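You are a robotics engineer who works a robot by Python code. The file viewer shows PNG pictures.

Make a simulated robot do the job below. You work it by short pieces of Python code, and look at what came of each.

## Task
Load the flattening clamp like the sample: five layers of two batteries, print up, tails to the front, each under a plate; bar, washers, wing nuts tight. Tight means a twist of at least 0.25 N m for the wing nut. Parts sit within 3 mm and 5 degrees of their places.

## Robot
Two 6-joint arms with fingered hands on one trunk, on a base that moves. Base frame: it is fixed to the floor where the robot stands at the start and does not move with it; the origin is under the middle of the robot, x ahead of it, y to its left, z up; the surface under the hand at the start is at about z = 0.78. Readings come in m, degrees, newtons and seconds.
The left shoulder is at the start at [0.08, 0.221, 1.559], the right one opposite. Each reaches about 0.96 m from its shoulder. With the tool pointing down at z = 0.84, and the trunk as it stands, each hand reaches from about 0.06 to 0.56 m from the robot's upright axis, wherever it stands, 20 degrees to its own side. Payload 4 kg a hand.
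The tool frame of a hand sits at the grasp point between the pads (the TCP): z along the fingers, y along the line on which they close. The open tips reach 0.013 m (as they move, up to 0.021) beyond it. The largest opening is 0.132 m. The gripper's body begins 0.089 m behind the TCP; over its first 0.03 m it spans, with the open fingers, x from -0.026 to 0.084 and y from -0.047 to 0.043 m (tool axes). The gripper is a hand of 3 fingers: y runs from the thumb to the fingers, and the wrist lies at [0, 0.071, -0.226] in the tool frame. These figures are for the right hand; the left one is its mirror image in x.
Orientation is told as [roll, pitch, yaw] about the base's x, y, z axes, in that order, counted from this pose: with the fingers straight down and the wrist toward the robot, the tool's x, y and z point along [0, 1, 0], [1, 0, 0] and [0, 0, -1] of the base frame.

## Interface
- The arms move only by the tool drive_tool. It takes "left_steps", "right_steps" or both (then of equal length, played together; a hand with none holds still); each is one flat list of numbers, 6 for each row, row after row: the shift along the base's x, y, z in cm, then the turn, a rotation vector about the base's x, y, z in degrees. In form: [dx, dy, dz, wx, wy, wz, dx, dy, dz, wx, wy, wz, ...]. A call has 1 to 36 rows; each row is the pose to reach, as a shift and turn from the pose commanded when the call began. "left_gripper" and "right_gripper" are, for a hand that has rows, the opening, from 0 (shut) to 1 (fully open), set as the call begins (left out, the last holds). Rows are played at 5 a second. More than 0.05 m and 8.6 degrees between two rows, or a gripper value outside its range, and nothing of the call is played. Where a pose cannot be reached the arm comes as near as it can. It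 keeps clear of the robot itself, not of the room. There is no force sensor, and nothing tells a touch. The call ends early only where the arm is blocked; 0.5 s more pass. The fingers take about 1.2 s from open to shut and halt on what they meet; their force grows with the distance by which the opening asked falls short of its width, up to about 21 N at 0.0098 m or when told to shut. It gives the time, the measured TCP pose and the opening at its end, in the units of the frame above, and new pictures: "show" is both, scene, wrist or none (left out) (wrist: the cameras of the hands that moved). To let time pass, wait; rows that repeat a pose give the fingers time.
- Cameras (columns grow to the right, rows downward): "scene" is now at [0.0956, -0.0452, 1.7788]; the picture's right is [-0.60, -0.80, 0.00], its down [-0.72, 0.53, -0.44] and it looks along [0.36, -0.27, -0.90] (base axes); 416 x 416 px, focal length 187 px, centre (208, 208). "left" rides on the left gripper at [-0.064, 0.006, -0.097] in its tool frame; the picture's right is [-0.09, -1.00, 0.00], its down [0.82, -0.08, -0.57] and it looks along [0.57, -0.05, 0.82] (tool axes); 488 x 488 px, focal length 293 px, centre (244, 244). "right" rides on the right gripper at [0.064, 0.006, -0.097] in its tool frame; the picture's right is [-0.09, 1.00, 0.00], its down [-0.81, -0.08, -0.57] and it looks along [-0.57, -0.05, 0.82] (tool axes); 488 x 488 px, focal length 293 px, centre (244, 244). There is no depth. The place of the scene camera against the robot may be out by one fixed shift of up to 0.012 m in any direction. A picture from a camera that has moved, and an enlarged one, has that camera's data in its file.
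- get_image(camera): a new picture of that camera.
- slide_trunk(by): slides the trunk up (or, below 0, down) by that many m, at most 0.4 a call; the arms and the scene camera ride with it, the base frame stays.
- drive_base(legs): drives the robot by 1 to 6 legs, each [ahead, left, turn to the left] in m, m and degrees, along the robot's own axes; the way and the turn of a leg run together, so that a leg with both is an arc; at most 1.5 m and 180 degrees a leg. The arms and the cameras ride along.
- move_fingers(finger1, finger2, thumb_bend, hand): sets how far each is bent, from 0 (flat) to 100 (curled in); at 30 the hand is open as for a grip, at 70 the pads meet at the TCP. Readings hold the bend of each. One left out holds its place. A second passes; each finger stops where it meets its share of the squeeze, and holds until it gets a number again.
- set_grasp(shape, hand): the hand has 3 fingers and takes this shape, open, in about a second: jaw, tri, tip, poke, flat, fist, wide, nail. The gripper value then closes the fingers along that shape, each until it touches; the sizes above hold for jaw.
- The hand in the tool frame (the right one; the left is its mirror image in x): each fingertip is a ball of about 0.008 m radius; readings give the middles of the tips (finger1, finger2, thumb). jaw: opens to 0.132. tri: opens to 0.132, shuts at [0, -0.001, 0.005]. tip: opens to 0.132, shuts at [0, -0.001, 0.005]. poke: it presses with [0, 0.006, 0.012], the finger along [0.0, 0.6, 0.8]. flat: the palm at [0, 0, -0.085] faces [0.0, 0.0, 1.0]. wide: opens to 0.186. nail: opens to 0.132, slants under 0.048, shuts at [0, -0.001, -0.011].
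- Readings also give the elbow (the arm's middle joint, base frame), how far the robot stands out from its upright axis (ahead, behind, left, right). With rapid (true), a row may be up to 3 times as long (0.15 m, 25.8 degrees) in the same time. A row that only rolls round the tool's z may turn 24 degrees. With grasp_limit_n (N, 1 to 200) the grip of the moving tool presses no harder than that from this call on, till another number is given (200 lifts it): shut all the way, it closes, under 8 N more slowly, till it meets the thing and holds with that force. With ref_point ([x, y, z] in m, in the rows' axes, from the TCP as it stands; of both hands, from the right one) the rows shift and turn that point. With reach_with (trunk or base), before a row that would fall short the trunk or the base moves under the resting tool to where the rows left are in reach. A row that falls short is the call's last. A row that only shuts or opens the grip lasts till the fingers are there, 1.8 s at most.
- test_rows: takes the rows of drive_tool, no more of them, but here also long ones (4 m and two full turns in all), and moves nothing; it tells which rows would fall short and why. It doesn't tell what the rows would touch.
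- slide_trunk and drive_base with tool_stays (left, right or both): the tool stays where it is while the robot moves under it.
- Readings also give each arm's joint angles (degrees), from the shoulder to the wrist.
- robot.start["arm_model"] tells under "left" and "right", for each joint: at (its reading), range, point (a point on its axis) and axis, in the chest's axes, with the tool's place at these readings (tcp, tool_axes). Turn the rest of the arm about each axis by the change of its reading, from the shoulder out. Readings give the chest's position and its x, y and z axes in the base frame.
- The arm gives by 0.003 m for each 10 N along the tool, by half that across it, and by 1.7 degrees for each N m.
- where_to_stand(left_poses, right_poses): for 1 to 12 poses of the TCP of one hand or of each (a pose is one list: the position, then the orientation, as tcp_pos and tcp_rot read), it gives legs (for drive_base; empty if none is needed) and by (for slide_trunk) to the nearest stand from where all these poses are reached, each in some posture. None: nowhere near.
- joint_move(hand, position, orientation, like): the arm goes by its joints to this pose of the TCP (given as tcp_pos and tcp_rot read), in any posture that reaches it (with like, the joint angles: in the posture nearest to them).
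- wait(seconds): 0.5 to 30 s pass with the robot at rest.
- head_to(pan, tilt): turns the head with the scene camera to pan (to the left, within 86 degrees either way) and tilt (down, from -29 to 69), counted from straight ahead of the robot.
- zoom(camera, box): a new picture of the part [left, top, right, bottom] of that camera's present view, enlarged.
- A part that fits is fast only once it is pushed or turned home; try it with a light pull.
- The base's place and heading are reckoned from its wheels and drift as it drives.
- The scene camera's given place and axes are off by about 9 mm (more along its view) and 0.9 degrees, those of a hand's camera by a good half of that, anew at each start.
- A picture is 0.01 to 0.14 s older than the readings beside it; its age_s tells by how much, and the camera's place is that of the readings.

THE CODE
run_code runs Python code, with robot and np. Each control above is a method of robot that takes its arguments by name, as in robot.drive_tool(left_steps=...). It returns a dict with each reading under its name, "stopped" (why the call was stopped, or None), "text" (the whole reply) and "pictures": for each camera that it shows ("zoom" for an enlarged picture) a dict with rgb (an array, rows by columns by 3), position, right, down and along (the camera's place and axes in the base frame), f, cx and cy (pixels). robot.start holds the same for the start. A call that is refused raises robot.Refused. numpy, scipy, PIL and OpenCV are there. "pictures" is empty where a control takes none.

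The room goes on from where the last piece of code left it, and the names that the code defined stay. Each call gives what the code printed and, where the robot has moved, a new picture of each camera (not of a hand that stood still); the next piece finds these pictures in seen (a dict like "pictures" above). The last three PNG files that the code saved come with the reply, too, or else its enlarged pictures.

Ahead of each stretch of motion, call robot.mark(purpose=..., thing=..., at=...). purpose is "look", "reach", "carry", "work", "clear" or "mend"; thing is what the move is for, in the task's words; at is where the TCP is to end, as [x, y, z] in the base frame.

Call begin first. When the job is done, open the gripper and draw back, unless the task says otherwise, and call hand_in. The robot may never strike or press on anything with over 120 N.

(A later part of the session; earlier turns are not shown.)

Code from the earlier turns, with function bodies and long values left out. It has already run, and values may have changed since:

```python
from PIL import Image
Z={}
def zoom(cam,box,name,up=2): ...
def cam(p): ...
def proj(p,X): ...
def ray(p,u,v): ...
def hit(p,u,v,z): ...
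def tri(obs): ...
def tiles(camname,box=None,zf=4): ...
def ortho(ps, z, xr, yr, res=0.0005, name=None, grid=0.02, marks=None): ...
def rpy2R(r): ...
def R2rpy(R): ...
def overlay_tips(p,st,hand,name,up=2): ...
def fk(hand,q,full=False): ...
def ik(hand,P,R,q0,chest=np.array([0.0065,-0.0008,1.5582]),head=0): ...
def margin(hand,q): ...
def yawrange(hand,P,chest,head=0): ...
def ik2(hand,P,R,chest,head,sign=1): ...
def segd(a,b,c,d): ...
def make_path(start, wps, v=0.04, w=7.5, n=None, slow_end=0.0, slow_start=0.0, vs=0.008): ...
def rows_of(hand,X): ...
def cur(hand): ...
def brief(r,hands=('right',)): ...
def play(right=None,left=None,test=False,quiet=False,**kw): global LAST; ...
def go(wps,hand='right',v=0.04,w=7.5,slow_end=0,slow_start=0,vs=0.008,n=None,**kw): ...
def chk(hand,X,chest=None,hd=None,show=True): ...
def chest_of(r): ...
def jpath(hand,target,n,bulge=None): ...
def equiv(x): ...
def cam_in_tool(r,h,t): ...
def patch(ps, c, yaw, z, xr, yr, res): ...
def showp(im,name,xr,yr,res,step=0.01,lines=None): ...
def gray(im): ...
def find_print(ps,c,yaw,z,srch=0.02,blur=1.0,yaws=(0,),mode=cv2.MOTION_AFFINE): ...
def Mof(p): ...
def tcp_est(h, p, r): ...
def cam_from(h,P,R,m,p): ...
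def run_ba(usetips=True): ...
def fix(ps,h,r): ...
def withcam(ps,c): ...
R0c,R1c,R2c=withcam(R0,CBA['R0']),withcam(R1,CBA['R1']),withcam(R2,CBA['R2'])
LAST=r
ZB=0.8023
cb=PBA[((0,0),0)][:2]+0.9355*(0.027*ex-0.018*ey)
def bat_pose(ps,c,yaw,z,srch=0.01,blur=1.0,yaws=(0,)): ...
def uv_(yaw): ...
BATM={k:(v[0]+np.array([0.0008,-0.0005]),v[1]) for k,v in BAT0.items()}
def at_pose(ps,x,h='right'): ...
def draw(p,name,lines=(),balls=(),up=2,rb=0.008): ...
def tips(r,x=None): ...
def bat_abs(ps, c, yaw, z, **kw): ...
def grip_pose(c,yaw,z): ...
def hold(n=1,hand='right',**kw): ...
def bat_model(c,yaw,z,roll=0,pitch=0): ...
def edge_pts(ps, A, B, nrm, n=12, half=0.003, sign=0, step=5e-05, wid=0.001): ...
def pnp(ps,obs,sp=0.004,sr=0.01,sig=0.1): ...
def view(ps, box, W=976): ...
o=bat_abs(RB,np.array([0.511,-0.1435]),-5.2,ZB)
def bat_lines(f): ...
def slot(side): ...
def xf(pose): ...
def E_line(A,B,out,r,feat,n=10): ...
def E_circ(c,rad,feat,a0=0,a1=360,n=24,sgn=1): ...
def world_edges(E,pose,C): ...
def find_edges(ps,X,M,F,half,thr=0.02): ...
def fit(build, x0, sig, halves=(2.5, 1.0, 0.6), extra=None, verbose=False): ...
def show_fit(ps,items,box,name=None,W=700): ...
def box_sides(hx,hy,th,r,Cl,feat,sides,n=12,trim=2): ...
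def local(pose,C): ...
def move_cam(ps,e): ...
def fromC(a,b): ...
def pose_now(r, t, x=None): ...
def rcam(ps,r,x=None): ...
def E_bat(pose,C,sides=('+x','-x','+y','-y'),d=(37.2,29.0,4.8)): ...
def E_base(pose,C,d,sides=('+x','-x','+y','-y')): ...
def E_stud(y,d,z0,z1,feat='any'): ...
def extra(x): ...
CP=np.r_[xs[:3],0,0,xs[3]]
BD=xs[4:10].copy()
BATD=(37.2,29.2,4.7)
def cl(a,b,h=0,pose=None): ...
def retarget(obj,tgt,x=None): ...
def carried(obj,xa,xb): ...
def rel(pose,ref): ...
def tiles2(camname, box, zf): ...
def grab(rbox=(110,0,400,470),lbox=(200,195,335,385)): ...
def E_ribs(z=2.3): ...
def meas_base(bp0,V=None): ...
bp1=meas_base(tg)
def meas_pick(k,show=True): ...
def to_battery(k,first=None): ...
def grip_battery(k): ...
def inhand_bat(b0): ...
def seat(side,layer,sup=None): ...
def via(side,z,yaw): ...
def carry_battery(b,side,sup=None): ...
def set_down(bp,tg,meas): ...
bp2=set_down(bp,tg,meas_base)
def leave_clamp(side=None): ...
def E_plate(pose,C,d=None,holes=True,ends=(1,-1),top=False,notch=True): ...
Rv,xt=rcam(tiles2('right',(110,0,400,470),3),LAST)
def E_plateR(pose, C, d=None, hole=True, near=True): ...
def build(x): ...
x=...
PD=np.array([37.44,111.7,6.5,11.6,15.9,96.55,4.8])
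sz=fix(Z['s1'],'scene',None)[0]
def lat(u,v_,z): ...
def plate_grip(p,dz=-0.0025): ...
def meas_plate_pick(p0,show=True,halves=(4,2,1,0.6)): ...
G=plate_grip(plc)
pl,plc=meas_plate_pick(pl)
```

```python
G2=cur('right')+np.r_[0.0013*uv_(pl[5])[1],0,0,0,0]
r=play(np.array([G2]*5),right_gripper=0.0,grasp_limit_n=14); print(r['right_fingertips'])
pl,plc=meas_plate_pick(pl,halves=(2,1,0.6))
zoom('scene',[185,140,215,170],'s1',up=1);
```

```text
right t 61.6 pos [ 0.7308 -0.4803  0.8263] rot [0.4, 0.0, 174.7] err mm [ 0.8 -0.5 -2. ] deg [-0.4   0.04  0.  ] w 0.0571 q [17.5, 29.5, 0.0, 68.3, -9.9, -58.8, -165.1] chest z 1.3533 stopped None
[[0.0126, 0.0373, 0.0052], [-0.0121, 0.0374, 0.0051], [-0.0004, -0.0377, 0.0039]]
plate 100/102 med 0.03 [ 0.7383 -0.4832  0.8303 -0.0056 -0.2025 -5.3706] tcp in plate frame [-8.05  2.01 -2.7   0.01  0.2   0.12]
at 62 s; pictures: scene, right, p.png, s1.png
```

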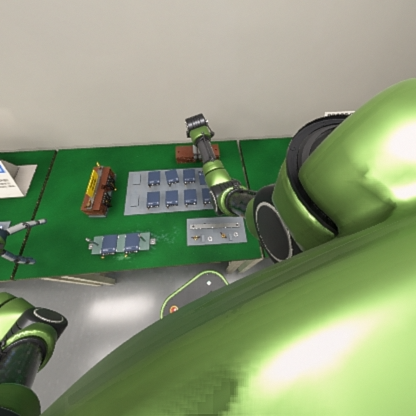

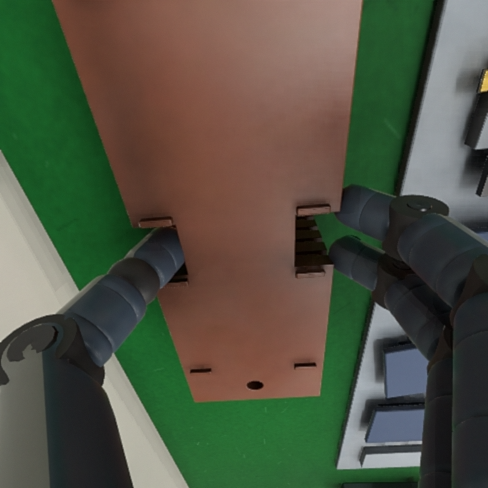

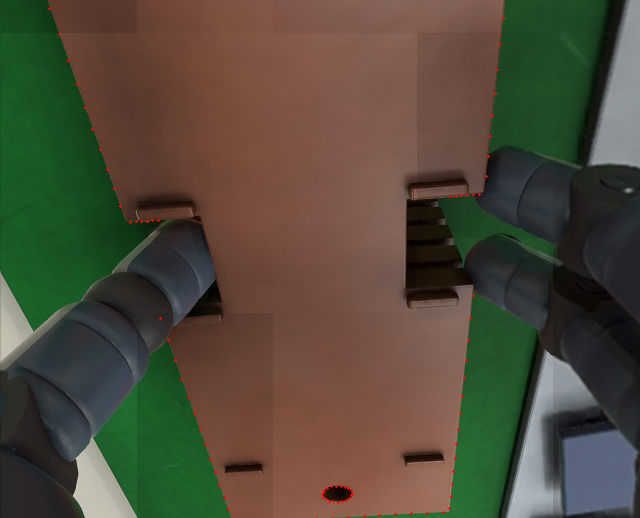

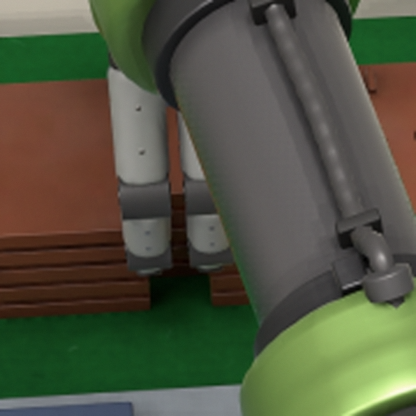

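```python
robot.mark(purpose='carry',thing='plate',at=list(cl(-8,0,10)))
xa=cur('right'); r=go([xa+[0,0,0.018,0,0,0]],v=0.008); print(r['right_fingertips'])
pl,plc=meas_plate_pick(pl+[0,0,0.018,0,0,0],halves=(2,1,0.6))
zoom('scene',[170,130,225,170],'s1',up=1);
```

```text
right t 62.9 pos [ 0.7294 -0.4807  0.8456] rot [0.4, 0.0, 174.8] err mm [-0.6 -0.9 -0.7] deg [-0.4   0.04  0.1 ] w 0.0548 q [17.6, 29.6, 0.0, 71.2, -9.6, -61.8, -165.8] chest z 1.3533 stopped None
[[0.012, 0.0359, 0.0058], [-0.0116, 0.0368, 0.005], [-0.0006, -0.0352, 0.0033]]
plate 100/102 med 0.04 [ 0.7376 -0.4833  0.8488 -0.0704 -0.7277 -4.9418] tcp in plate frame [-7.46  2.14 -2.81  0.07  0.73 -0.24]
at 63 s; pictures: scene, right, p.png, s1.png
```

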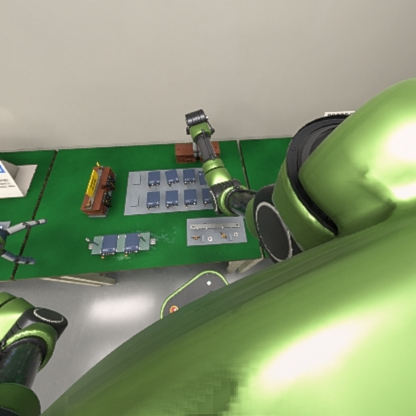

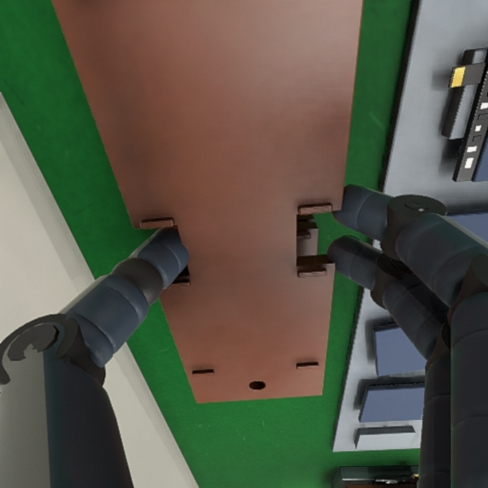

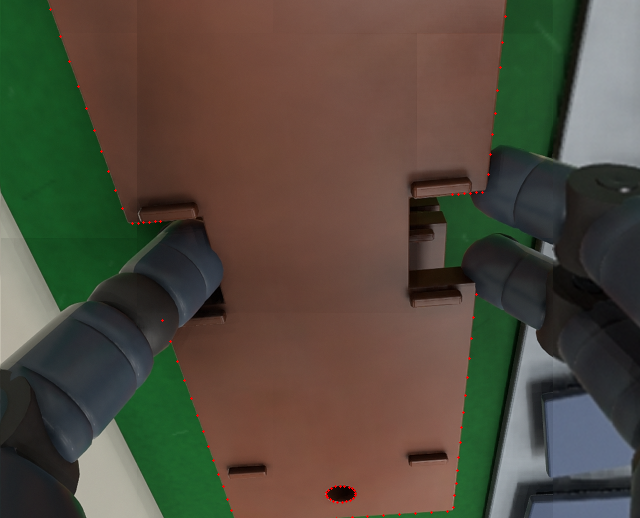

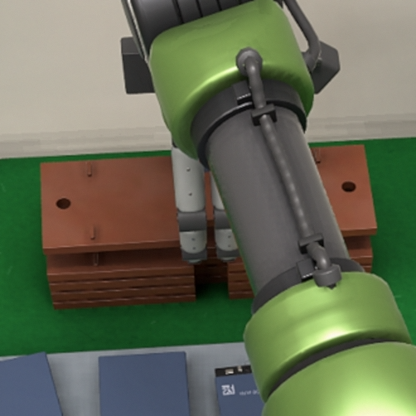

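```python
r=robot.wait(seconds=1.5); LAST=r; print(r['right_grip_width'],r['right_fingertips'])
pl,plc=meas_plate_pick(pl,show=False,halves=(1,0.6))
zoom('right',[130,205,220,295],'t1',up=1); zoom('right',[290,175,400,285],'t2',up=1);
```

```text
0.0548 [[0.012, 0.0359, 0.0058], [-0.0116, 0.0368, 0.005], [-0.0006, -0.0352, 0.0033]]
plate 99/102 med 0.04 [ 0.7376 -0.4834  0.8487 -0.0625 -0.8568 -4.953 ] tcp in plate frame [-7.44  2.1  -2.78  0.06  0.86 -0.24]
at 64 s; pictures: scene, t1.png, t2.png
```

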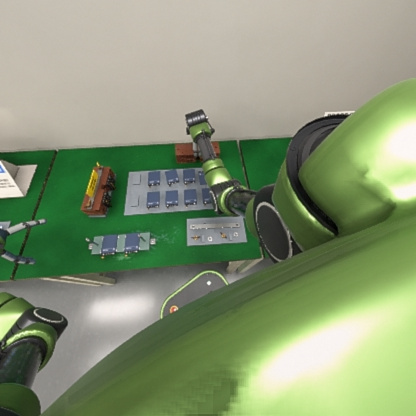

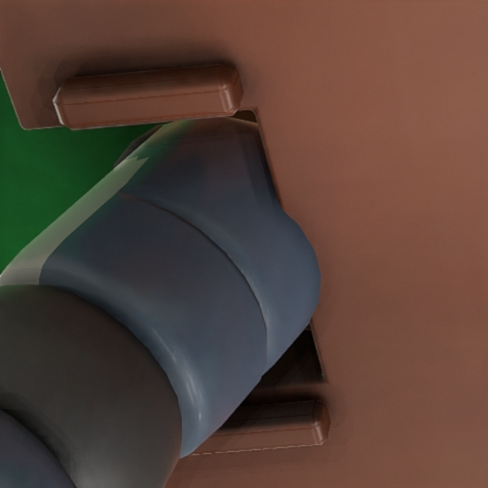

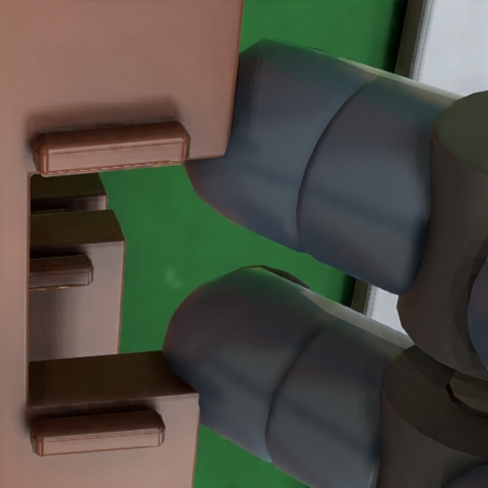

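```python
def E_plateL(pose,C,d=None,hole=False):
    # edges as the left hand camera sees a plate
    d=PD if d is None else d; hx,hy,th,nw,nd,hy2,hr=d; E=[]; r=0.4; Cl=local(pose,C)*1000
    for sx in (1,-1):
        for sy in (1,-1): E.append(E_line([sx*(hx-r),sy*(nw+14),-r],[sx*(hx-r),sy*(hy-2),-r],[sx,0,.3],r,'brown',12))
        E.append(E_line([sx*(hx-r),hy-r,-1.2],[sx*(hx-r),hy-r,-th+1.2],[sx,0,0],r,'brown',8))
    E.append(E_line([-hx+2,hy-r,-th+r],[hx-2,hy-r,-th+r],[0,1,-1],r,'brown',16))
    E.append(E_line([-hx+2,-hy+r,-r],[hx-2,-hy+r,-r],[0,-1,1],r,'brown',16))
    return E
def E_baseL(C):
    hx,hy,th=BD[0],BD[1],BD[5]; r=1.2
    E=[E_line([s*13,hy-r,-th+r],[s*(hx-2),hy-r,-th+r],[0,1,-1],r,'ngreen',10) for s in(1,-1)]
    E+=[E_line([s*(hx-r),hy-r,-3],[s*(hx-r),hy-r,-th+3],[s,0,0],r,'ngreen',8) for s in(1,-1)]
    E+=[E_line([s*(hx-r),hy-3,-r],[s*(hx-r),82,-r],[s,0,.3],r,'ngreen',8) for s in(1,-1)]
    return E
def combo(B,ir,il,rbox,lbox,name='m'):
    a=show_fit(B[ir[0]][0],[B[i][1:] for i in ir],rbox,None,int(520*(rbox[2]-rbox[0])/(rbox[3]-rbox[1]))); b=show_fit(B[il[0]][0],[B[i][1:] for i in il],lbox,None,int(520*(lbox[2]-lbox[0])/(lbox[3]-lbox[1])))
    im=Image.new('RGB',(a.width+b.width,520)); im.paste(a,(0,0)); im.paste(b,(a.width,0)); im.save(name+'.png')
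def meas_plate(p0,zs=(10,55),halves=(4,2,1,0.6),lbox=(200,195,365,400),show=True):
    Rv,Lv,xt=grab((50,0,370,420),lbox)
    def build(x):
        Rr=move_cam(Rv,x[:6]); L=move_cam(Lv,x[6:12]); p=x[12:18]; CLf=L[0]['position']
        return [(L,E_baseL(CLf)+E_stud(BD[2],BD,*zs),CP),(Rr,E_plateR(p,Rr[0]['position']),p),(L,E_plateL(p,CLf),p)]
    x,q=fit(build,np.r_[np.zeros(12),p0],np.r_[[.0012]*3,[.12]*3,[.0003]*3,[.05]*3,[.003]*3,[1]*3],halves=halves)
    print(q,'| camR',np.round(x[:3]*1000,1),np.round(x[3:6],2),'camL',np.round(x[6:9]*1000,1),np.round(x[9:12],2))
    if show: combo(build(x),[1],[0,2],[50,100,400,420],list(lbox))
    p=x[12:18]; print('plate in clamp frame',np.round(rel(p,CP),2),'holes',[np.round(local(CP,cl(0,s*96.55,-6.5,p))*1000-[0,s*96.55,0],2) for s in(1,-1)])
    return p
def carry_plate(plc):
    xa=cur('right'); tg=np.r_[cl(0,0,BD[4]+4+6.5),0,0,CP[5]]; X=retarget(plc,tg)
    wps=[np.r_[xa[0]-0.035,xa[1]+0.03,0.875,0,0,xa[5]-3],np.r_[0.38,-0.19,0.905,X[3:]],X+[0,0,0.012,0,0,0],X]
    go(wps,v=0.035,slow_end=0.005,slow_start=0.003)
    return carried(plc,xa,X)
pp=carry_plate(plc)
pp=meas_plate(pp)
```

```text
right t 69.6 pos [ 0.3084 -0.0821  0.8857] rot [0.3, -1.3, 174.2] err mm [-0.1  1.7 -0.6] deg [-0.31  0.48 -0.36] w 0.055 q [-48.1, 19.8, 0.0, 93.5, -38.9, -101.5, -113.3] chest z 1.3532 stopped None
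72/76 med 0.02 100/102 med 0.03 84/96 med 0.04 | camR [ 0.6  0.3 -0. ] [0.02 0.03 0.11] camL [ 0.  -0.3 -0.2] [ 0.    0.01 -0.01]
plate in clamp frame [ 0.63  0.84 88.51  0.26  0.56  0.26] holes [array([ 0.13,  0.87, 82.44]), array([ 1.01,  0.87, 81.58])]
at 70 s; pictures: scene, right, m.png
```

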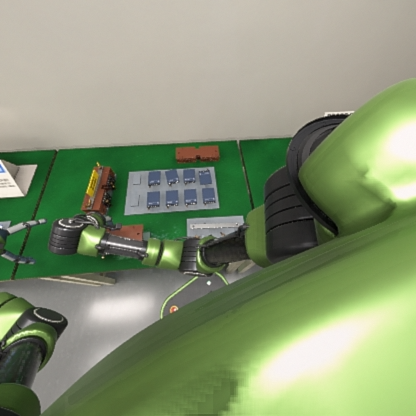

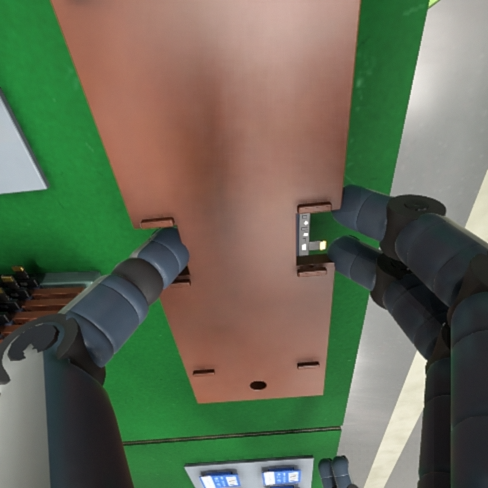

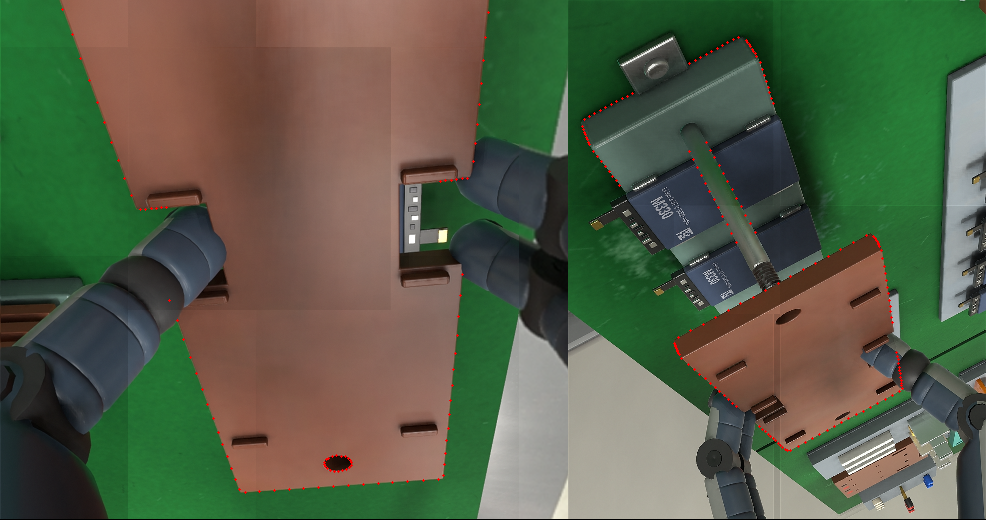

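```python
_combo=combo
def combo(B,*a,**k):
    global FITB; FITB=B; return _combo(B,*a,**k)
pp=meas_plate(pp,halves=(1,0.6))
xr=(-0.062,-0.030); yr=(-0.005,0.035)
im,_,_=patch(FITB[1][0],bp2[:2],bp2[5],bp2[2]-0.002,xr,yr,0.0001); a=showp(im,None,xr,yr,0.0001,0.005)
c,yw,z,_=o
im,_,_=patch(R2c,cb,-5.15,ZB-0.002,xr,yr,0.0001); b_=showp(im,None,xr,yr,0.0001,0.005)
Image.fromarray(np.vstack([np.array(a),np.array(b_)])).save('m.png')
```

```text
72/76 med 0.02 100/102 med 0.03 84/96 med 0.04 | camR [ 0.6  0.3 -0. ] [0.02 0.03 0.11] camL [ 0.  -0.3 -0.2] [ 0.    0.01 -0.01]
plate in clamp frame [ 0.63  0.84 88.51  0.26  0.57  0.26] holes [array([ 0.13,  0.87, 82.45]), array([ 1.01,  0.88, 81.58])]
at 70 s; pictures: m.png
```

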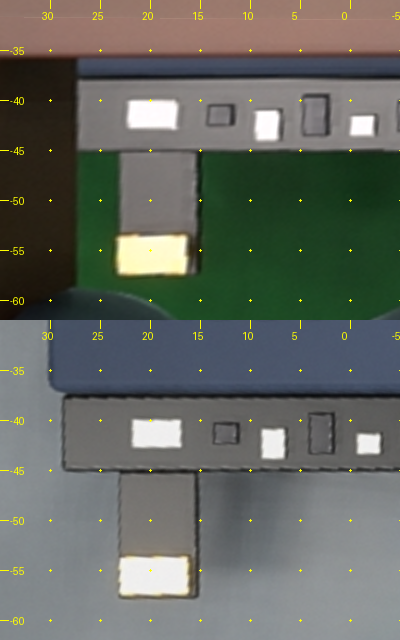

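```python
def thread(pp,depth=9):
    xa=cur('right'); h=rel(pp,CP)[2]; X=retarget(pp,np.r_[cl(0,0,h),0,0,CP[5]])
    tot=(h-6.5-BD[4]+depth)/1000
    zz=np.r_[0.0005,0.0015,np.linspace(0.0035,tot,max(2,int(tot/0.003)))]
    play(np.array([X-[0,0,z,0,0,0] for z in zz]))
    return carried(pp,xa,cur('right'))
pe=thread(pp); print('expected',np.round(rel(pe,CP),2))
pp=meas_plate(pe,zs=(10,48),halves=(3,1.5,0.6))
```

```text
right t 71.2 pos [ 0.3082 -0.0845  0.874 ] rot [0.5, -0.5, 174.6] err mm [0.4 0.1 0.2] deg [-0.29  0.24  0.3 ] w 0.0545 q [-48.5, 19.0, 0.0, 92.6, -39.6, -100.2, -112.2] chest z 1.3532 stopped None
expected [ 0.    0.   76.17 -0.   -0.   -0.  ]
74/76 med 0.02 92/102 med 0.03 86/96 med 0.05 | camR [-0.   0.2  0.5] [ 0.01  0.03 -0.01] camL [-0.1 -0.2 -0.2] [0.01 0.01 0.  ]
plate in clamp frame [ 0.52 -0.66 76.99 -0.27  0.57  0.3 ] holes [array([-0.05, -0.69, 70.04]), array([ 0.96, -0.68, 70.94])]
at 71 s; pictures: scene, right, m.png
```

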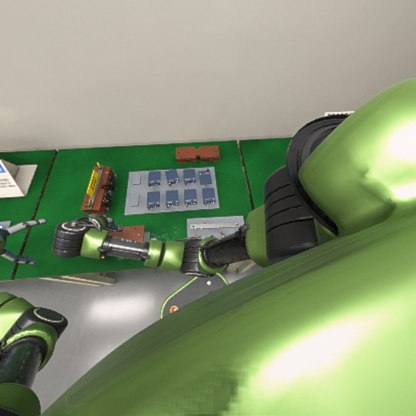

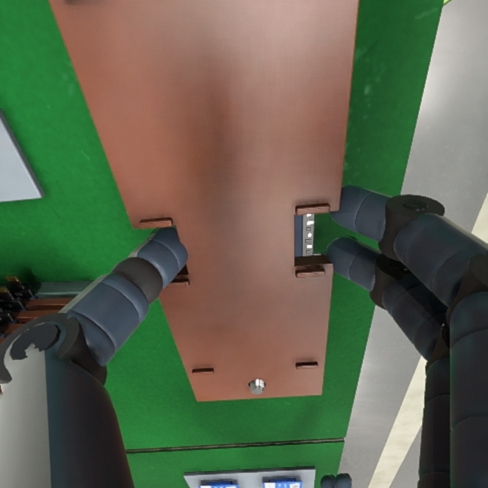

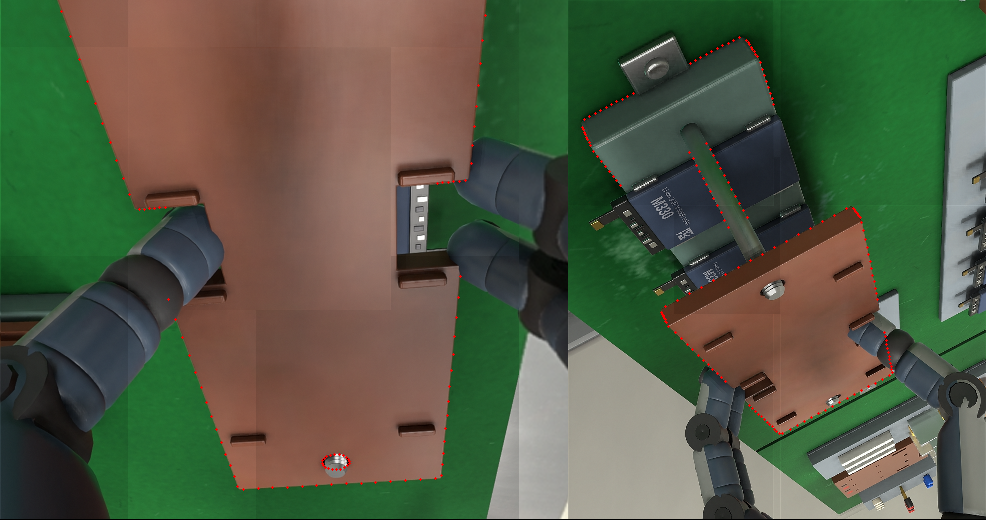

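```python
def slide_down(pp,htop,gain=0.7):
    xa=cur('right'); r_=rel(pp,CP); tg=np.r_[cl(r_[0]*(1-gain),r_[1]*(1-gain),htop),0,0,CP[5]+r_[5]*(1-gain)]
    X=retarget(pp,tg); dz=xa[2]-X[2]
    go([X+[0,0,dz*0.8,0,0,0],X],v=0.012,slow_end=0.003,vs=0.004)
    return carried(pp,xa,X)
pe=slide_down(pp,11.2+1.2)
pp=meas_plate(pe,zs=(30,60),halves=(3,1.5,0.6),lbox=(200,195,335,345))
```

```text
right t 73.2 pos [ 0.3082 -0.0845  0.8098] rot [0.1, 0.1, 174.0] err mm [ 0.7 -0.4  0.6] deg [-0.16  0.2  -0.09] w 0.0544 q [-48.7, 17.1, 0.0, 84.4, -39.5, -92.4, -105.0] chest z 1.3532 stopped None
70/76 med 0.03 92/102 med 0.04 86/96 med 0.04 | camR [0.4 0.5 1.7] [0.05 0.04 0.04] camL [-0.1 -0.3 -0.2] [ 0.   -0.   -0.01]
plate in clamp frame [ 0.41 -0.24 14.16  1.7   0.   -0.04] holes [array([ 0.48, -0.09, 10.52]), array([ 0.34, -0.01,  4.81])]
at 73 s; pictures: scene, right, m.png
```

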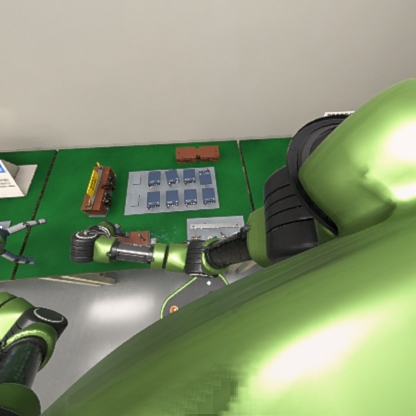

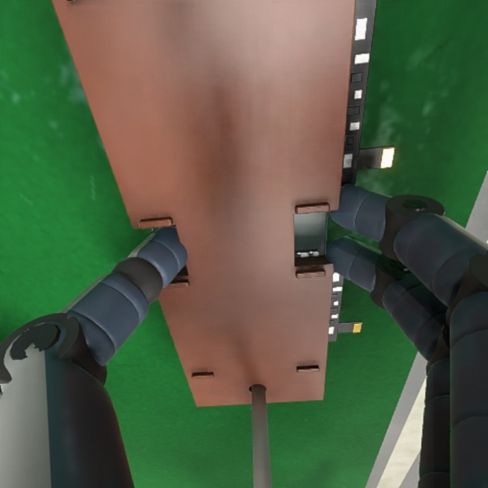

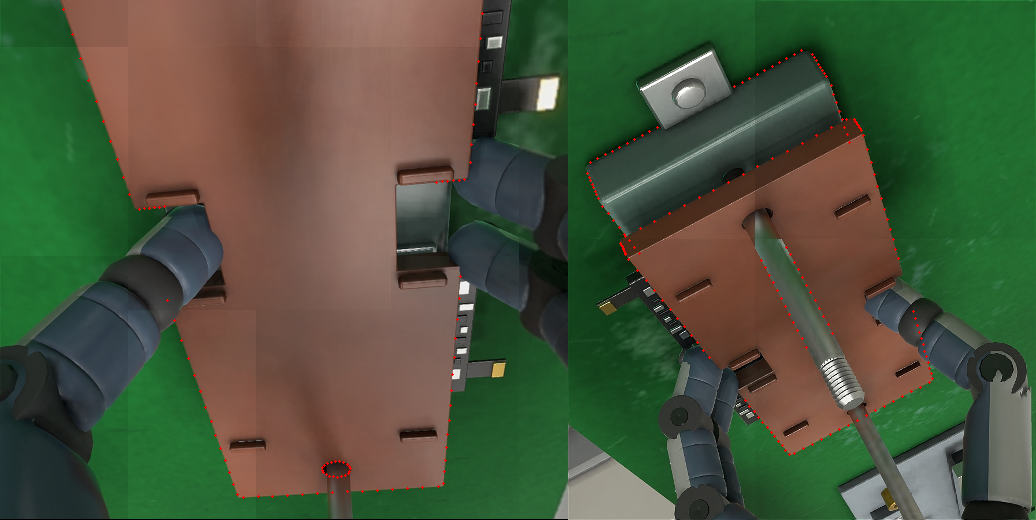

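```python
X=cur('right')+[0,0,-0.0015,1.2,0,0]
play(np.array([X]),quiet=True)
robot.mark(purpose='clear',thing='plate',at=list(X[:3]))
hold(1,right_gripper=0.715)
P1=meas_plate(np.r_[cl(0.3,-0.2,11.2),0,0,CP[5]],zs=(30,60),halves=(3,1.5,0.6),lbox=(200,195,335,345))
```

```text
right t 75.3 pos [ 0.3079 -0.0842  0.8072] rot [1.3, 0.0, 174.0] err mm [ 0.4 -0.1 -0.5] deg [-0.15  0.3  -0.09] w 0.0963 q [-48.8, 17.6, 0.0, 83.1, -39.6, -92.7, -105.2] chest z 1.3532 stopped None
66/76 med 0.03 96/102 med 0.04 95/96 med 0.04 | camR [ 0.3 -0.5  1.3] [0.09 0.04 0.04] camL [-0.1 -0.3 -0.1] [-0.02  0.   -0.01]
plate in clamp frame [-0.91 -0.17 12.09 -0.01  0.01 -0.01] holes [array([-0.89, -0.17,  5.57]), array([-0.93, -0.17,  5.6 ])]
at 75 s; pictures: scene, right, m.png
```

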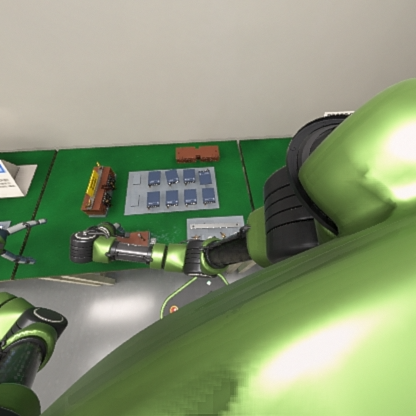

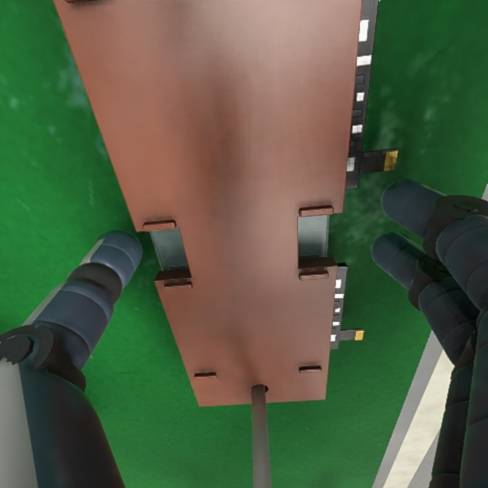

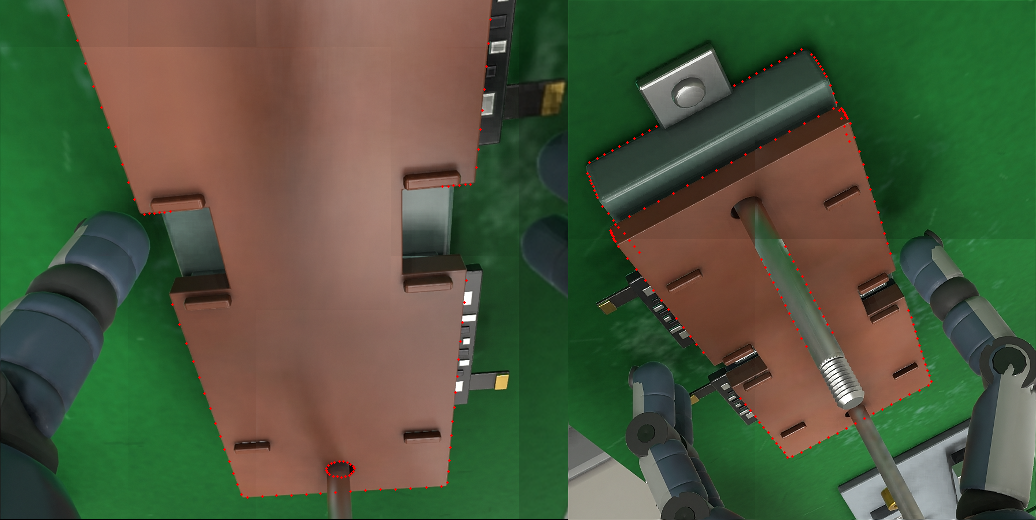

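```python
def check_boards(h,name='m'):
    Rr=withcam(tiles2('right',(315,0,420,370),4),FITB[1][0][0])
    xr=(-0.062,-0.030); yr=(-0.085,0.085); L=[]
    for s in (1,-1):
        c=s*0.0465; L+=[[(-0.037,c+0.0275),(-0.045,c+0.0275),(-0.045,c-0.0275),(-0.037,c-0.0275)],[(-0.045,c+0.022),(-0.0573,c+0.022),(-0.0573,c+0.0145),(-0.045,c+0.0145)]]
    im,_,_=patch(Rr,CP[:2],CP[5],CP[2]+h/1000,xr,yr,0.00016); showp(im,name,xr,yr,0.00016,0.01,lines=L)
check_boards(3.0)
```

```text
at 75 s; pictures: m.png
```

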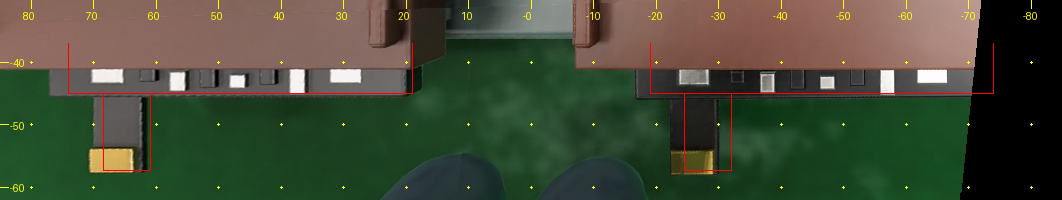

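```python
SUP=np.r_[P1[:3],0,0,P1[5]]; PLATES=[P1]; MAPOFF=np.array([0.0015,-0.0012])
def to_battery(k):
    G=grip_pose(BATM[k][0]+MAPOFF,BATM[k][1],0.8005)
    robot.mark(purpose='reach',thing='battery',at=list(G[:3]))
    wps=leave_clamp(); d=G[:2]-wps[-1][:2]; L=np.linalg.norm(d)
    wps+=[np.r_[G[:2]-d/L*min(0.02,L/3),0.845,G[3:]],G+[0,0,0.014,0,0,0]]
    return go(wps,v=0.045,slow_start=0.006,slow_end=0.004,right_gripper=0.715)
def grip_battery(k):
    global MAPOFF
    b=meas_pick(k,show=False); G=grip_pose(b[:2],b[5],b[2]-0.0018); MAPOFF=b[:2]-BATM[k][0]
    dd=G[:3]-cur('right')[:3]+[0,0,0.014]; assert np.abs(dd).max()<0.0045,dd
    play(np.array([G+[0,0,0.010,0,0,0],G+[0,0,0.004,0,0,0],G]),quiet=True)
    r=hold(1,right_gripper=0.0,grasp_limit_n=8)
    assert 0.0775<r['right_grip_width']<0.081
    return b,r
def E_sup(pose,C,right):
    hx,hy,th,nw,nd,hy2,hr=PD; r=0.4
    E=E_plate(pose,C,holes=False,notch=False,ends=(1,-1))
    if right: E+=[E_line([sx*(hx-7),-(nw+r),-r],[sx*(hx-1),-(nw+r),-r],[0,1,.3],r,'brown',6) for sx in(1,-1)]
    return E
def meas_bat(bp0,show=True):
    h=rel(SUP,CP)[2]
    Rv,Lv,xt=grab((110,0,400,420),(200,195,355,375))
    def build(x):
        Rr=move_cam(Rv,x[:6]); L=move_cam(Lv,x[6:12]); bp=x[12:18]; CR=Rr[0]['position']; CLf=L[0]['position']
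        return [(Rr,E_sup(SUP,CR,bp0[1]>CP[1]),SUP),(L,E_baseL(CLf),CP),(L,E_plateL(SUP,CLf),SUP),(Rr,E_bat(bp,CR,d=BATD),bp),(L,E_bat(bp,CLf,d=BATD),bp)]
    x,q=fit(build,np.r_[np.zeros(12),bp0],np.r_[[.0012]*3,[.12]*3,[.0003]*3,[.05]*3,[.002]*3,[1.5]*3],halves=(3.5,1.5,0.6))
    print(q,'| camR',np.round(x[:3]*1000,1),np.round(x[3:6],2),'camL',np.round(x[6:9]*1000,1),np.round(x[9:12],2))
    combo(build(x),[0,3],[1,2,4],[110,30,400,420],[200,195,355,375])
    print('battery on plate',np.round(rel(x[12:18],SUP),2)); return x[12:18]
def seat(side,layer,sup=None):
    c=cl(0,side*46.5,4.8,SUP); c[:2]-=local(CP,c)[0]*uv_(CP[5])[0]*0.6
    return np.r_[c,0,0,SUP[5]]
YB={1:0.0018,-1:0.0010}
def carry_battery(b,side):
    b=inhand_bat(b); xa=cur('right'); tg=seat(side,0); X=retarget(b,tg+[0,YB[side],0.006,0,0,0])
    robot.mark(purpose='carry',thing='battery',at=list(X[:3]-[0,0,0.006]))
    vv=via(side,X[2],X[5]); d=vv[:2]-xa[:2]; d/=np.linalg.norm(d)
    r=go([xa+[0,0,0.016,0,0,0],np.r_[xa[:2]+0.04*d,0.845,xa[3:]],vv,X+[0,0,0.016,0,0,0],X],v=0.04,slow_start=0.005,slow_end=0.005)
    assert r['right_grip_width']>0.0765
    return carried(b,xa,X),tg
to_battery((0,1)); b,r=grip_battery((0,1))
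bp,tg=carry_battery(b,-1); bp=meas_bat(bp)
```

```text
right t 78.3 pos [ 0.5025 -0.2417  0.8143] rot [0.3, -0.1, 175.0] err mm [-0.5 -1.5 -0.2] deg [-0.29  0.13  0.15] w 0.096 q [-18.2, 11.8, 0.0, 92.3, -29.7, -76.9, -131.8] chest z 1.3531 stopped None
pick (0, 1) 48/48 med 0.02 [ 0.5062 -0.2316  0.8018 -0.2411  0.0283 -5.1629] map diff [-0.6 -1.1] print cc 0.98
right t 80.9 pos [ 0.5016 -0.2401  0.7995] rot [0.3, -0.1, 174.9] err mm [ 0.5 -0.7 -1.2] deg [-0.29  0.13  0.06] w 0.0797 q [-18.5, 11.4, 0.0, 90.6, -30.1, -75.2, -130.5] chest z 1.3531 stopped None
in hand 46/48 med 0.02 [ 4.97  9.32  1.32 -0.29 -0.01 -0.18]
right t 83.9 pos [ 0.3046 -0.1417  0.8196] rot [-0.2, -0.3, 174.9] err mm [-0.7 -0.8 -1.8] deg [-0.07  0.3  -0.07] w 0.0796 q [-46.8, 8.5, 0.0, 97.7, -38.6, -94.3, -110.0] chest z 1.3529 stopped None
65/84 med 0.05 42/52 med 0.03 75/96 med 0.05 42/48 med 0.03 41/48 med 0.03 | camR [0.3 0.1 0.9] [0.09 0.   0.06] camL [ 0.1 -0.1 -0.2] [-0.01  0.01 -0.02]
battery on plate [  0.86 -45.8   10.59  -1.07   0.1   -0.01]
at 84 s; pictures: scene, right, m.png
```

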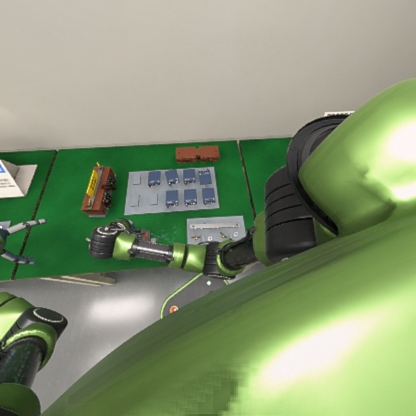

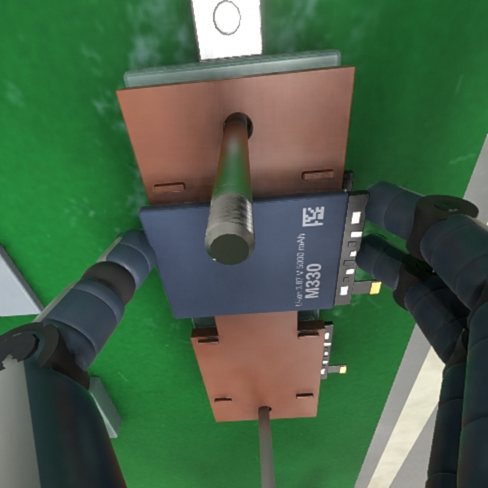

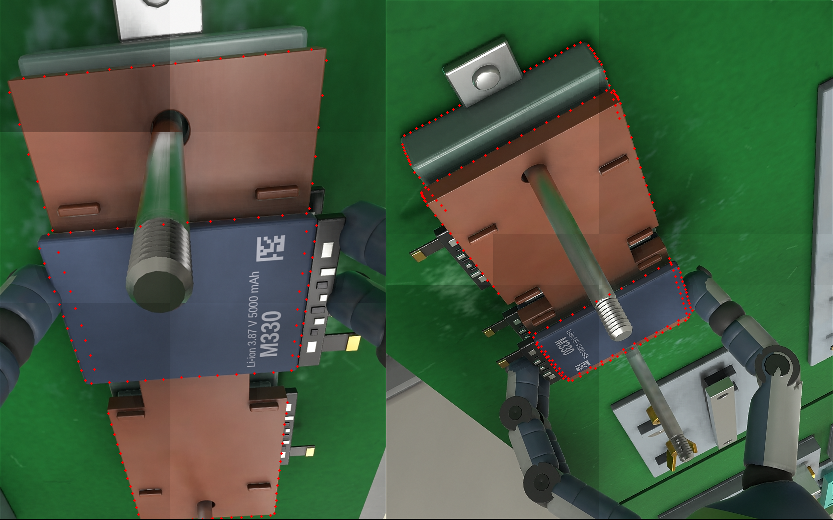

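```python
def set_down(bp,tg):
    X2=retarget(bp,tg); dz=cur('right')[2]-X2[2]
    assert np.abs(X2[:2]-cur('right')[:2]).max()<0.004 and 0.003<dz<0.010
    X=np.array([X2+[0,0,dz*0.85,0,0,0],X2+[0,0,dz*0.55,0,0,0],X2+[0,0,dz*0.2,0,0,0],X2])
    play(X,quiet=True)
    robot.mark(purpose='clear',thing='battery',at=list(X2[:3]))
    hold(1,right_gripper=0.715,quiet=True)
    b=meas_bat(tg); e=rel(b,SUP); c=rel(b,CP); print('  in clamp frame',np.round(c,2))
    assert abs(c[0])<1.8 and abs(abs(e[1])-46.5)<1.5 and abs(e[2]-5)<0.9 and np.abs(e[3:5]).max()<0.8 and abs(e[5])<1.5
    BATS.append(b); return b
BATS=[bp1,bp2]
set_down(bp,tg)
to_battery((1,1)); b,r=grip_battery((1,1))
bp,tg=carry_battery(b,+1); bp=meas_bat(bp)
```

```text
66/84 med 0.05 42/52 med 0.03 78/96 med 0.07 43/48 med 0.04 39/48 med 0.05 | camR [-0.1 -0.6  0.5] [ 0.09 -0.05  0.02] camL [-0.  -0.2 -0.3] [-0.03  0.01 -0.01]
battery on plate [  0.85 -47.39   4.53   0.14  -0.02   0.03]
  in clamp frame [ -0.06 -47.56  16.61   0.14  -0.02   0.02]
right t 89.8 pos [ 0.6229 -0.2526  0.8144] rot [0.1, -0.3, 175.0] err mm [ 1.4 -2.2 -0.1] deg [-0.07  0.31  0.13] w 0.0943 q [-8.6, 25.8, 0.0, 72.2, -25.8, -67.2, -137.6] chest z 1.3521 stopped None
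pick (1, 1) 48/48 med 0.02 [ 0.628  -0.2435  0.8021 -0.1356 -0.0085 -5.2142] map diff [ 0.7 -2.1] print cc 0.99
right t 92.2 pos [ 0.6223 -0.2531  0.7995] rot [0.1, -0.3, 175.0] err mm [ 0.2 -2.2 -0.7] deg [-0.07  0.31  0.21] w 0.0793 q [-8.5, 25.7, 0.0, 69.9, -26.2, -65.0, -136.6] chest z 1.3521 stopped None
in hand 46/48 med 0.01 [ 3.63  9.47  1.48 -0.24 -0.21 -0.56]
right t 95.9 pos [ 0.3148 -0.0494  0.8208] rot [0.1, -0.2, 175.3] err mm [-0.3 -1.6 -0.5] deg [-0.34  0.02 -0.05] w 0.0792 q [-48.9, 22.9, 0.0, 77.8, -38.9, -91.2, -105.4] chest z 1.3536 stopped None
39/96 med 0.02 42/52 med 0.05 68/96 med 0.06 45/48 med 0.02 38/48 med 0.06 | camR [-0.4 -0.7  1.4] [-0.05  0.06  0.02] camL [-0.1 -0.2 -0.2] [-0.01  0.01 -0.  ]
battery on plate [ 0.17 46.52 11.44 -1.86  0.07  0.07]
at 96 s; pictures: scene, right, m.png
```

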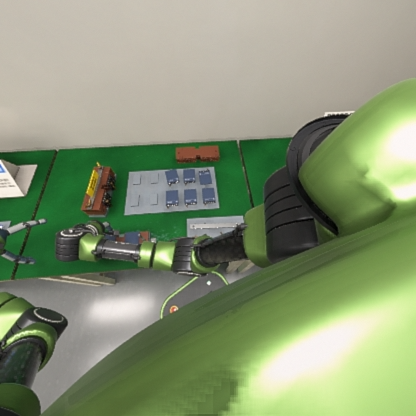

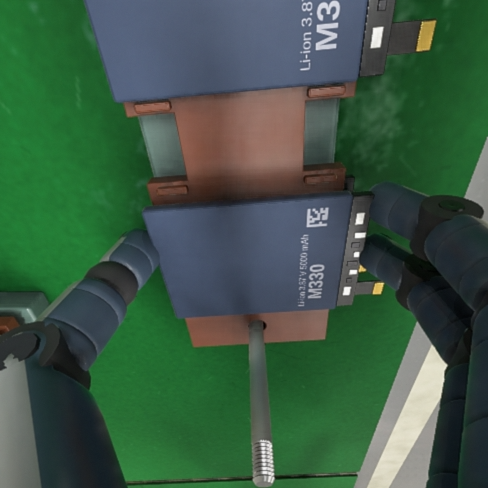

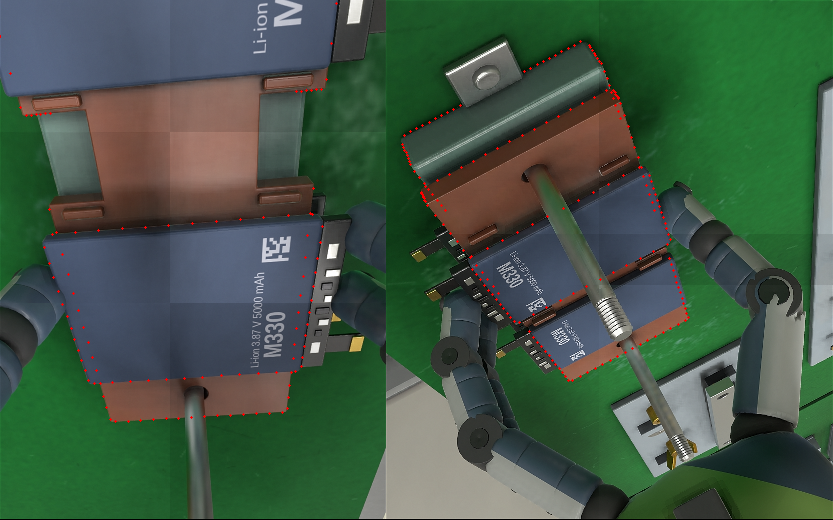

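```python
def set_down(bp,tg):
    t2=tg.copy()
    if np.abs(bp[3:5]).max()<2.5: t2[3:5]=bp[3:5]
    if abs(bp[5]-tg[5])<0.4: t2[5]=bp[5]
    X2=retarget(bp,t2); dz=cur('right')[2]-X2[2]
    assert np.abs(X2[:2]-cur('right')[:2]).max()<0.004 and 0.003<dz<0.010
    X=np.array([X2+[0,0,dz*0.85,0,0,0],X2+[0,0,dz*0.55,0,0,0],X2+[0,0,dz*0.2,0,0,0],X2])
    play(X,quiet=True)
    robot.mark(purpose='clear',thing='battery',at=list(X2[:3]))
    hold(1,right_gripper=0.715,quiet=True)
    b=meas_bat(tg); e=rel(b,SUP); c=rel(b,CP); print('  in clamp frame',np.round(c,2))
    assert abs(c[0])<1.8 and abs(abs(e[1])-46.5)<1.5 and abs(e[2]-5)<0.9 and np.abs(e[3:5]).max()<0.8 and abs(e[5])<1.5
    BATS.append(b); return b
def plate_grip(p,dz=-0.0027):
    e1,e2=uv_(p[5]); q=p[:2]-0.0080*e1+0.0023*e2
    return np.array([q[0],q[1],p[2]+dz,0,0,p[5]+180])
def to_plate(n):
    p=np.r_[0.7384,-0.4833,0.8305-0.0092*n,0,0,-5.3]; G=plate_grip(p)
    robot.mark(purpose='reach',thing='plate',at=list(G[:3]))
    wps=leave_clamp()+[np.r_[G[0]-0.03,G[1]+0.03,G[2]+0.045,0,0,G[5]-2],G+[0,0,0.015,0,0,0]]
    go(wps,v=0.045,slow_start=0.006,slow_end=0.004)
    return meas_plate_pick(p)
set_down(bp,tg)
pl,plc=to_plate(1)
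```

```text
37/96 med 0.03 42/52 med 0.04 64/96 med 0.06 48/48 med 0.03 44/48 med 0.03 | camR [-0.7 -0.7  1.4] [0.01 0.02 0.09] camL [-0.  -0.2 -0.2] [-0.01  0.01 -0.01]
battery on plate [ 0.92 46.89  4.92  0.05 -0.08 -0.01]
  in clamp frame [ 0.02 46.72 17.01  0.05 -0.08 -0.02]
right t 103.3 pos [ 0.7311 -0.4824  0.8329] rot [0.0, -0.2, 174.5] err mm [ 0.5 -2.1 -0.7] deg [ 0.02  0.2  -0.2 ] w 0.0938 q [17.8, 29.7, 0.0, 69.0, -9.6, -59.8, -165.2] chest z 1.3538 stopped None
plate 102/102 med 0.03 [ 0.7382 -0.4824  0.8202  0.02   -0.0293 -5.2474] tcp in plate frame [-7.35  0.37 12.86 -0.02  0.03 -0.23]
at 103 s; pictures: scene, right, m.png, p.png
```

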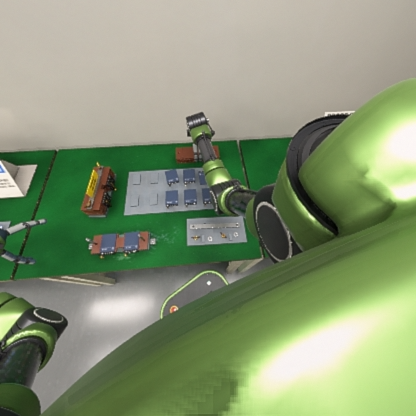

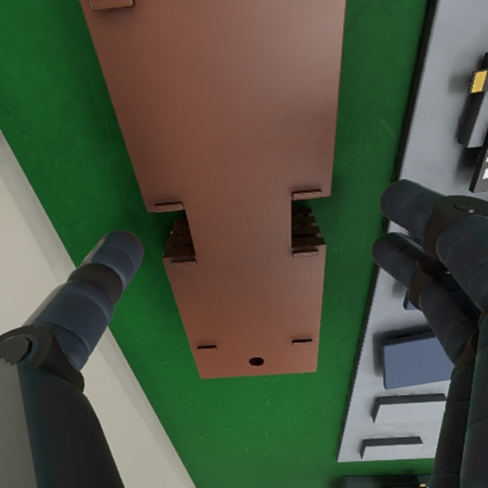

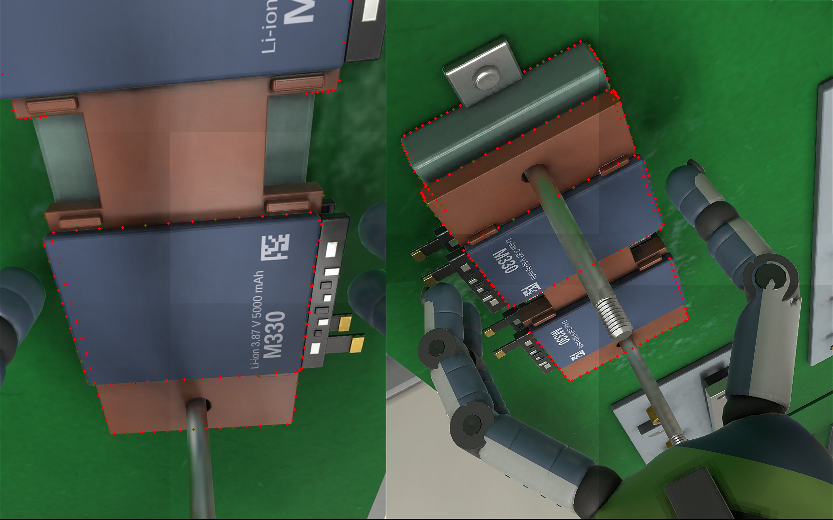

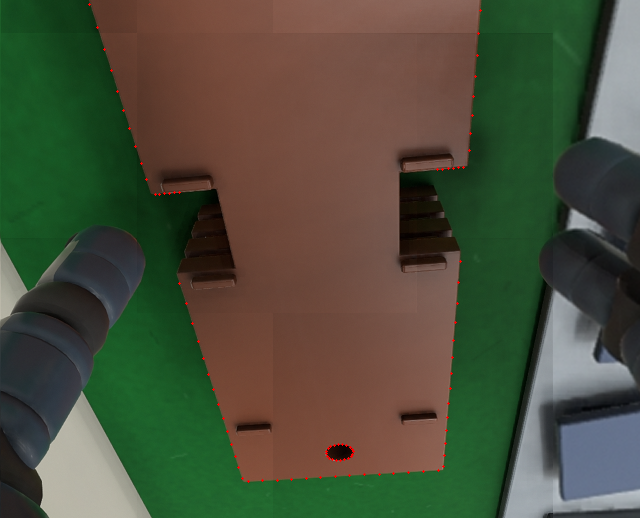

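```python
def grip_plate(pl,plc):
    G=plate_grip(plc); dd=G[:3]-cur('right')[:3]; assert np.abs(dd[:2]).max()<0.005 and -0.02<dd[2]<-0.01
    play(np.array([G+[0,0,0.010,0,0,0],G+[0,0,0.004,0,0,0],G]),quiet=True)
    r=hold(1,right_gripper=0.0,grasp_limit_n=14); print(r['right_fingertips'])
    pl,plc=meas_plate_pick(pl,show=False,halves=(2.5,1,0.6))
    e=rel(np.r_[cur('right')[:3],0,0,0],plc); assert 0.0535<r['right_grip_width']<0.059 and abs(e[1]-2.1)<1.7 and abs(e[2]+2.7)<1.3
    return plc
def carry_plate(plc):
    robot.mark(purpose='carry',thing='plate',at=list(cl(-8,0,rel(SUP,CP)[2]+10)))
    xa=cur('right'); tg=np.r_[cl(-0.5,-0.6,BD[4]+4.5+6.5),0,0,CP[5]-0.3]; X=retarget(plc,tg); X[3:5]=[0.4,-0.6]
    wps=[xa+[0,0,0.018,0,0,0],np.r_[xa[0]-0.035,xa[1]+0.03,0.872,0,0,xa[5]-3],np.r_[0.38,-0.19,0.905,X[3:]],X+[0,0,0.012,0,0,0],X]
    r=go(wps,v=0.037,slow_end=0.005,slow_start=0.008); assert r['right_grip_width']>0.052
    return carried(plc,xa,X)
plc=grip_plate(pl,plc)
pp=meas_plate(carry_plate(plc),zs=(38,58))
```

```text
right t 106.5 pos [ 0.7312 -0.4803  0.8167] rot [0.3, -0.2, 175.1] err mm [ 1.  -2.  -1.3] deg [-0.28  0.23  0.17] w 0.0554 q [17.6, 29.6, 0.0, 66.6, -9.6, -57.4, -165.1] chest z 1.3538 stopped None
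[[0.0121, 0.0358, 0.0052], [-0.0117, 0.0356, 0.0052], [0.0004, -0.036, 0.0044]]
plate 99/102 med 0.05 [ 0.7382 -0.4828  0.8203 -0.1639 -0.3334 -4.8094] tcp in plate frame [-7.67  2.64 -2.33  0.16  0.33 -0.16]
right t 112.2 pos [ 0.3082 -0.0846  0.8861] rot [0.6, -0.9, 174.4] err mm [ 0.5 -0.8 -1.1] deg [-0.17  0.32  0.06] w 0.0549 q [-48.2, 19.5, 0.0, 93.9, -39.4, -101.7, -113.5] chest z 1.3531 stopped None
66/76 med 0.02 99/102 med 0.03 84/96 med 0.04 | camR [ 0.7 -0.9 -0.5] [0.04 0.03 0.04] camL [-0.  -0.2 -0.3] [-0.    0.01 -0.  ]
plate in clamp frame [ 0.94 -2.22 88.31  0.03  0.35  0.51] holes [array([ 0.04, -2.22, 81.86]), array([ 1.76, -2.21, 81.77])]
at 112 s; pictures: scene, right, m.png
```

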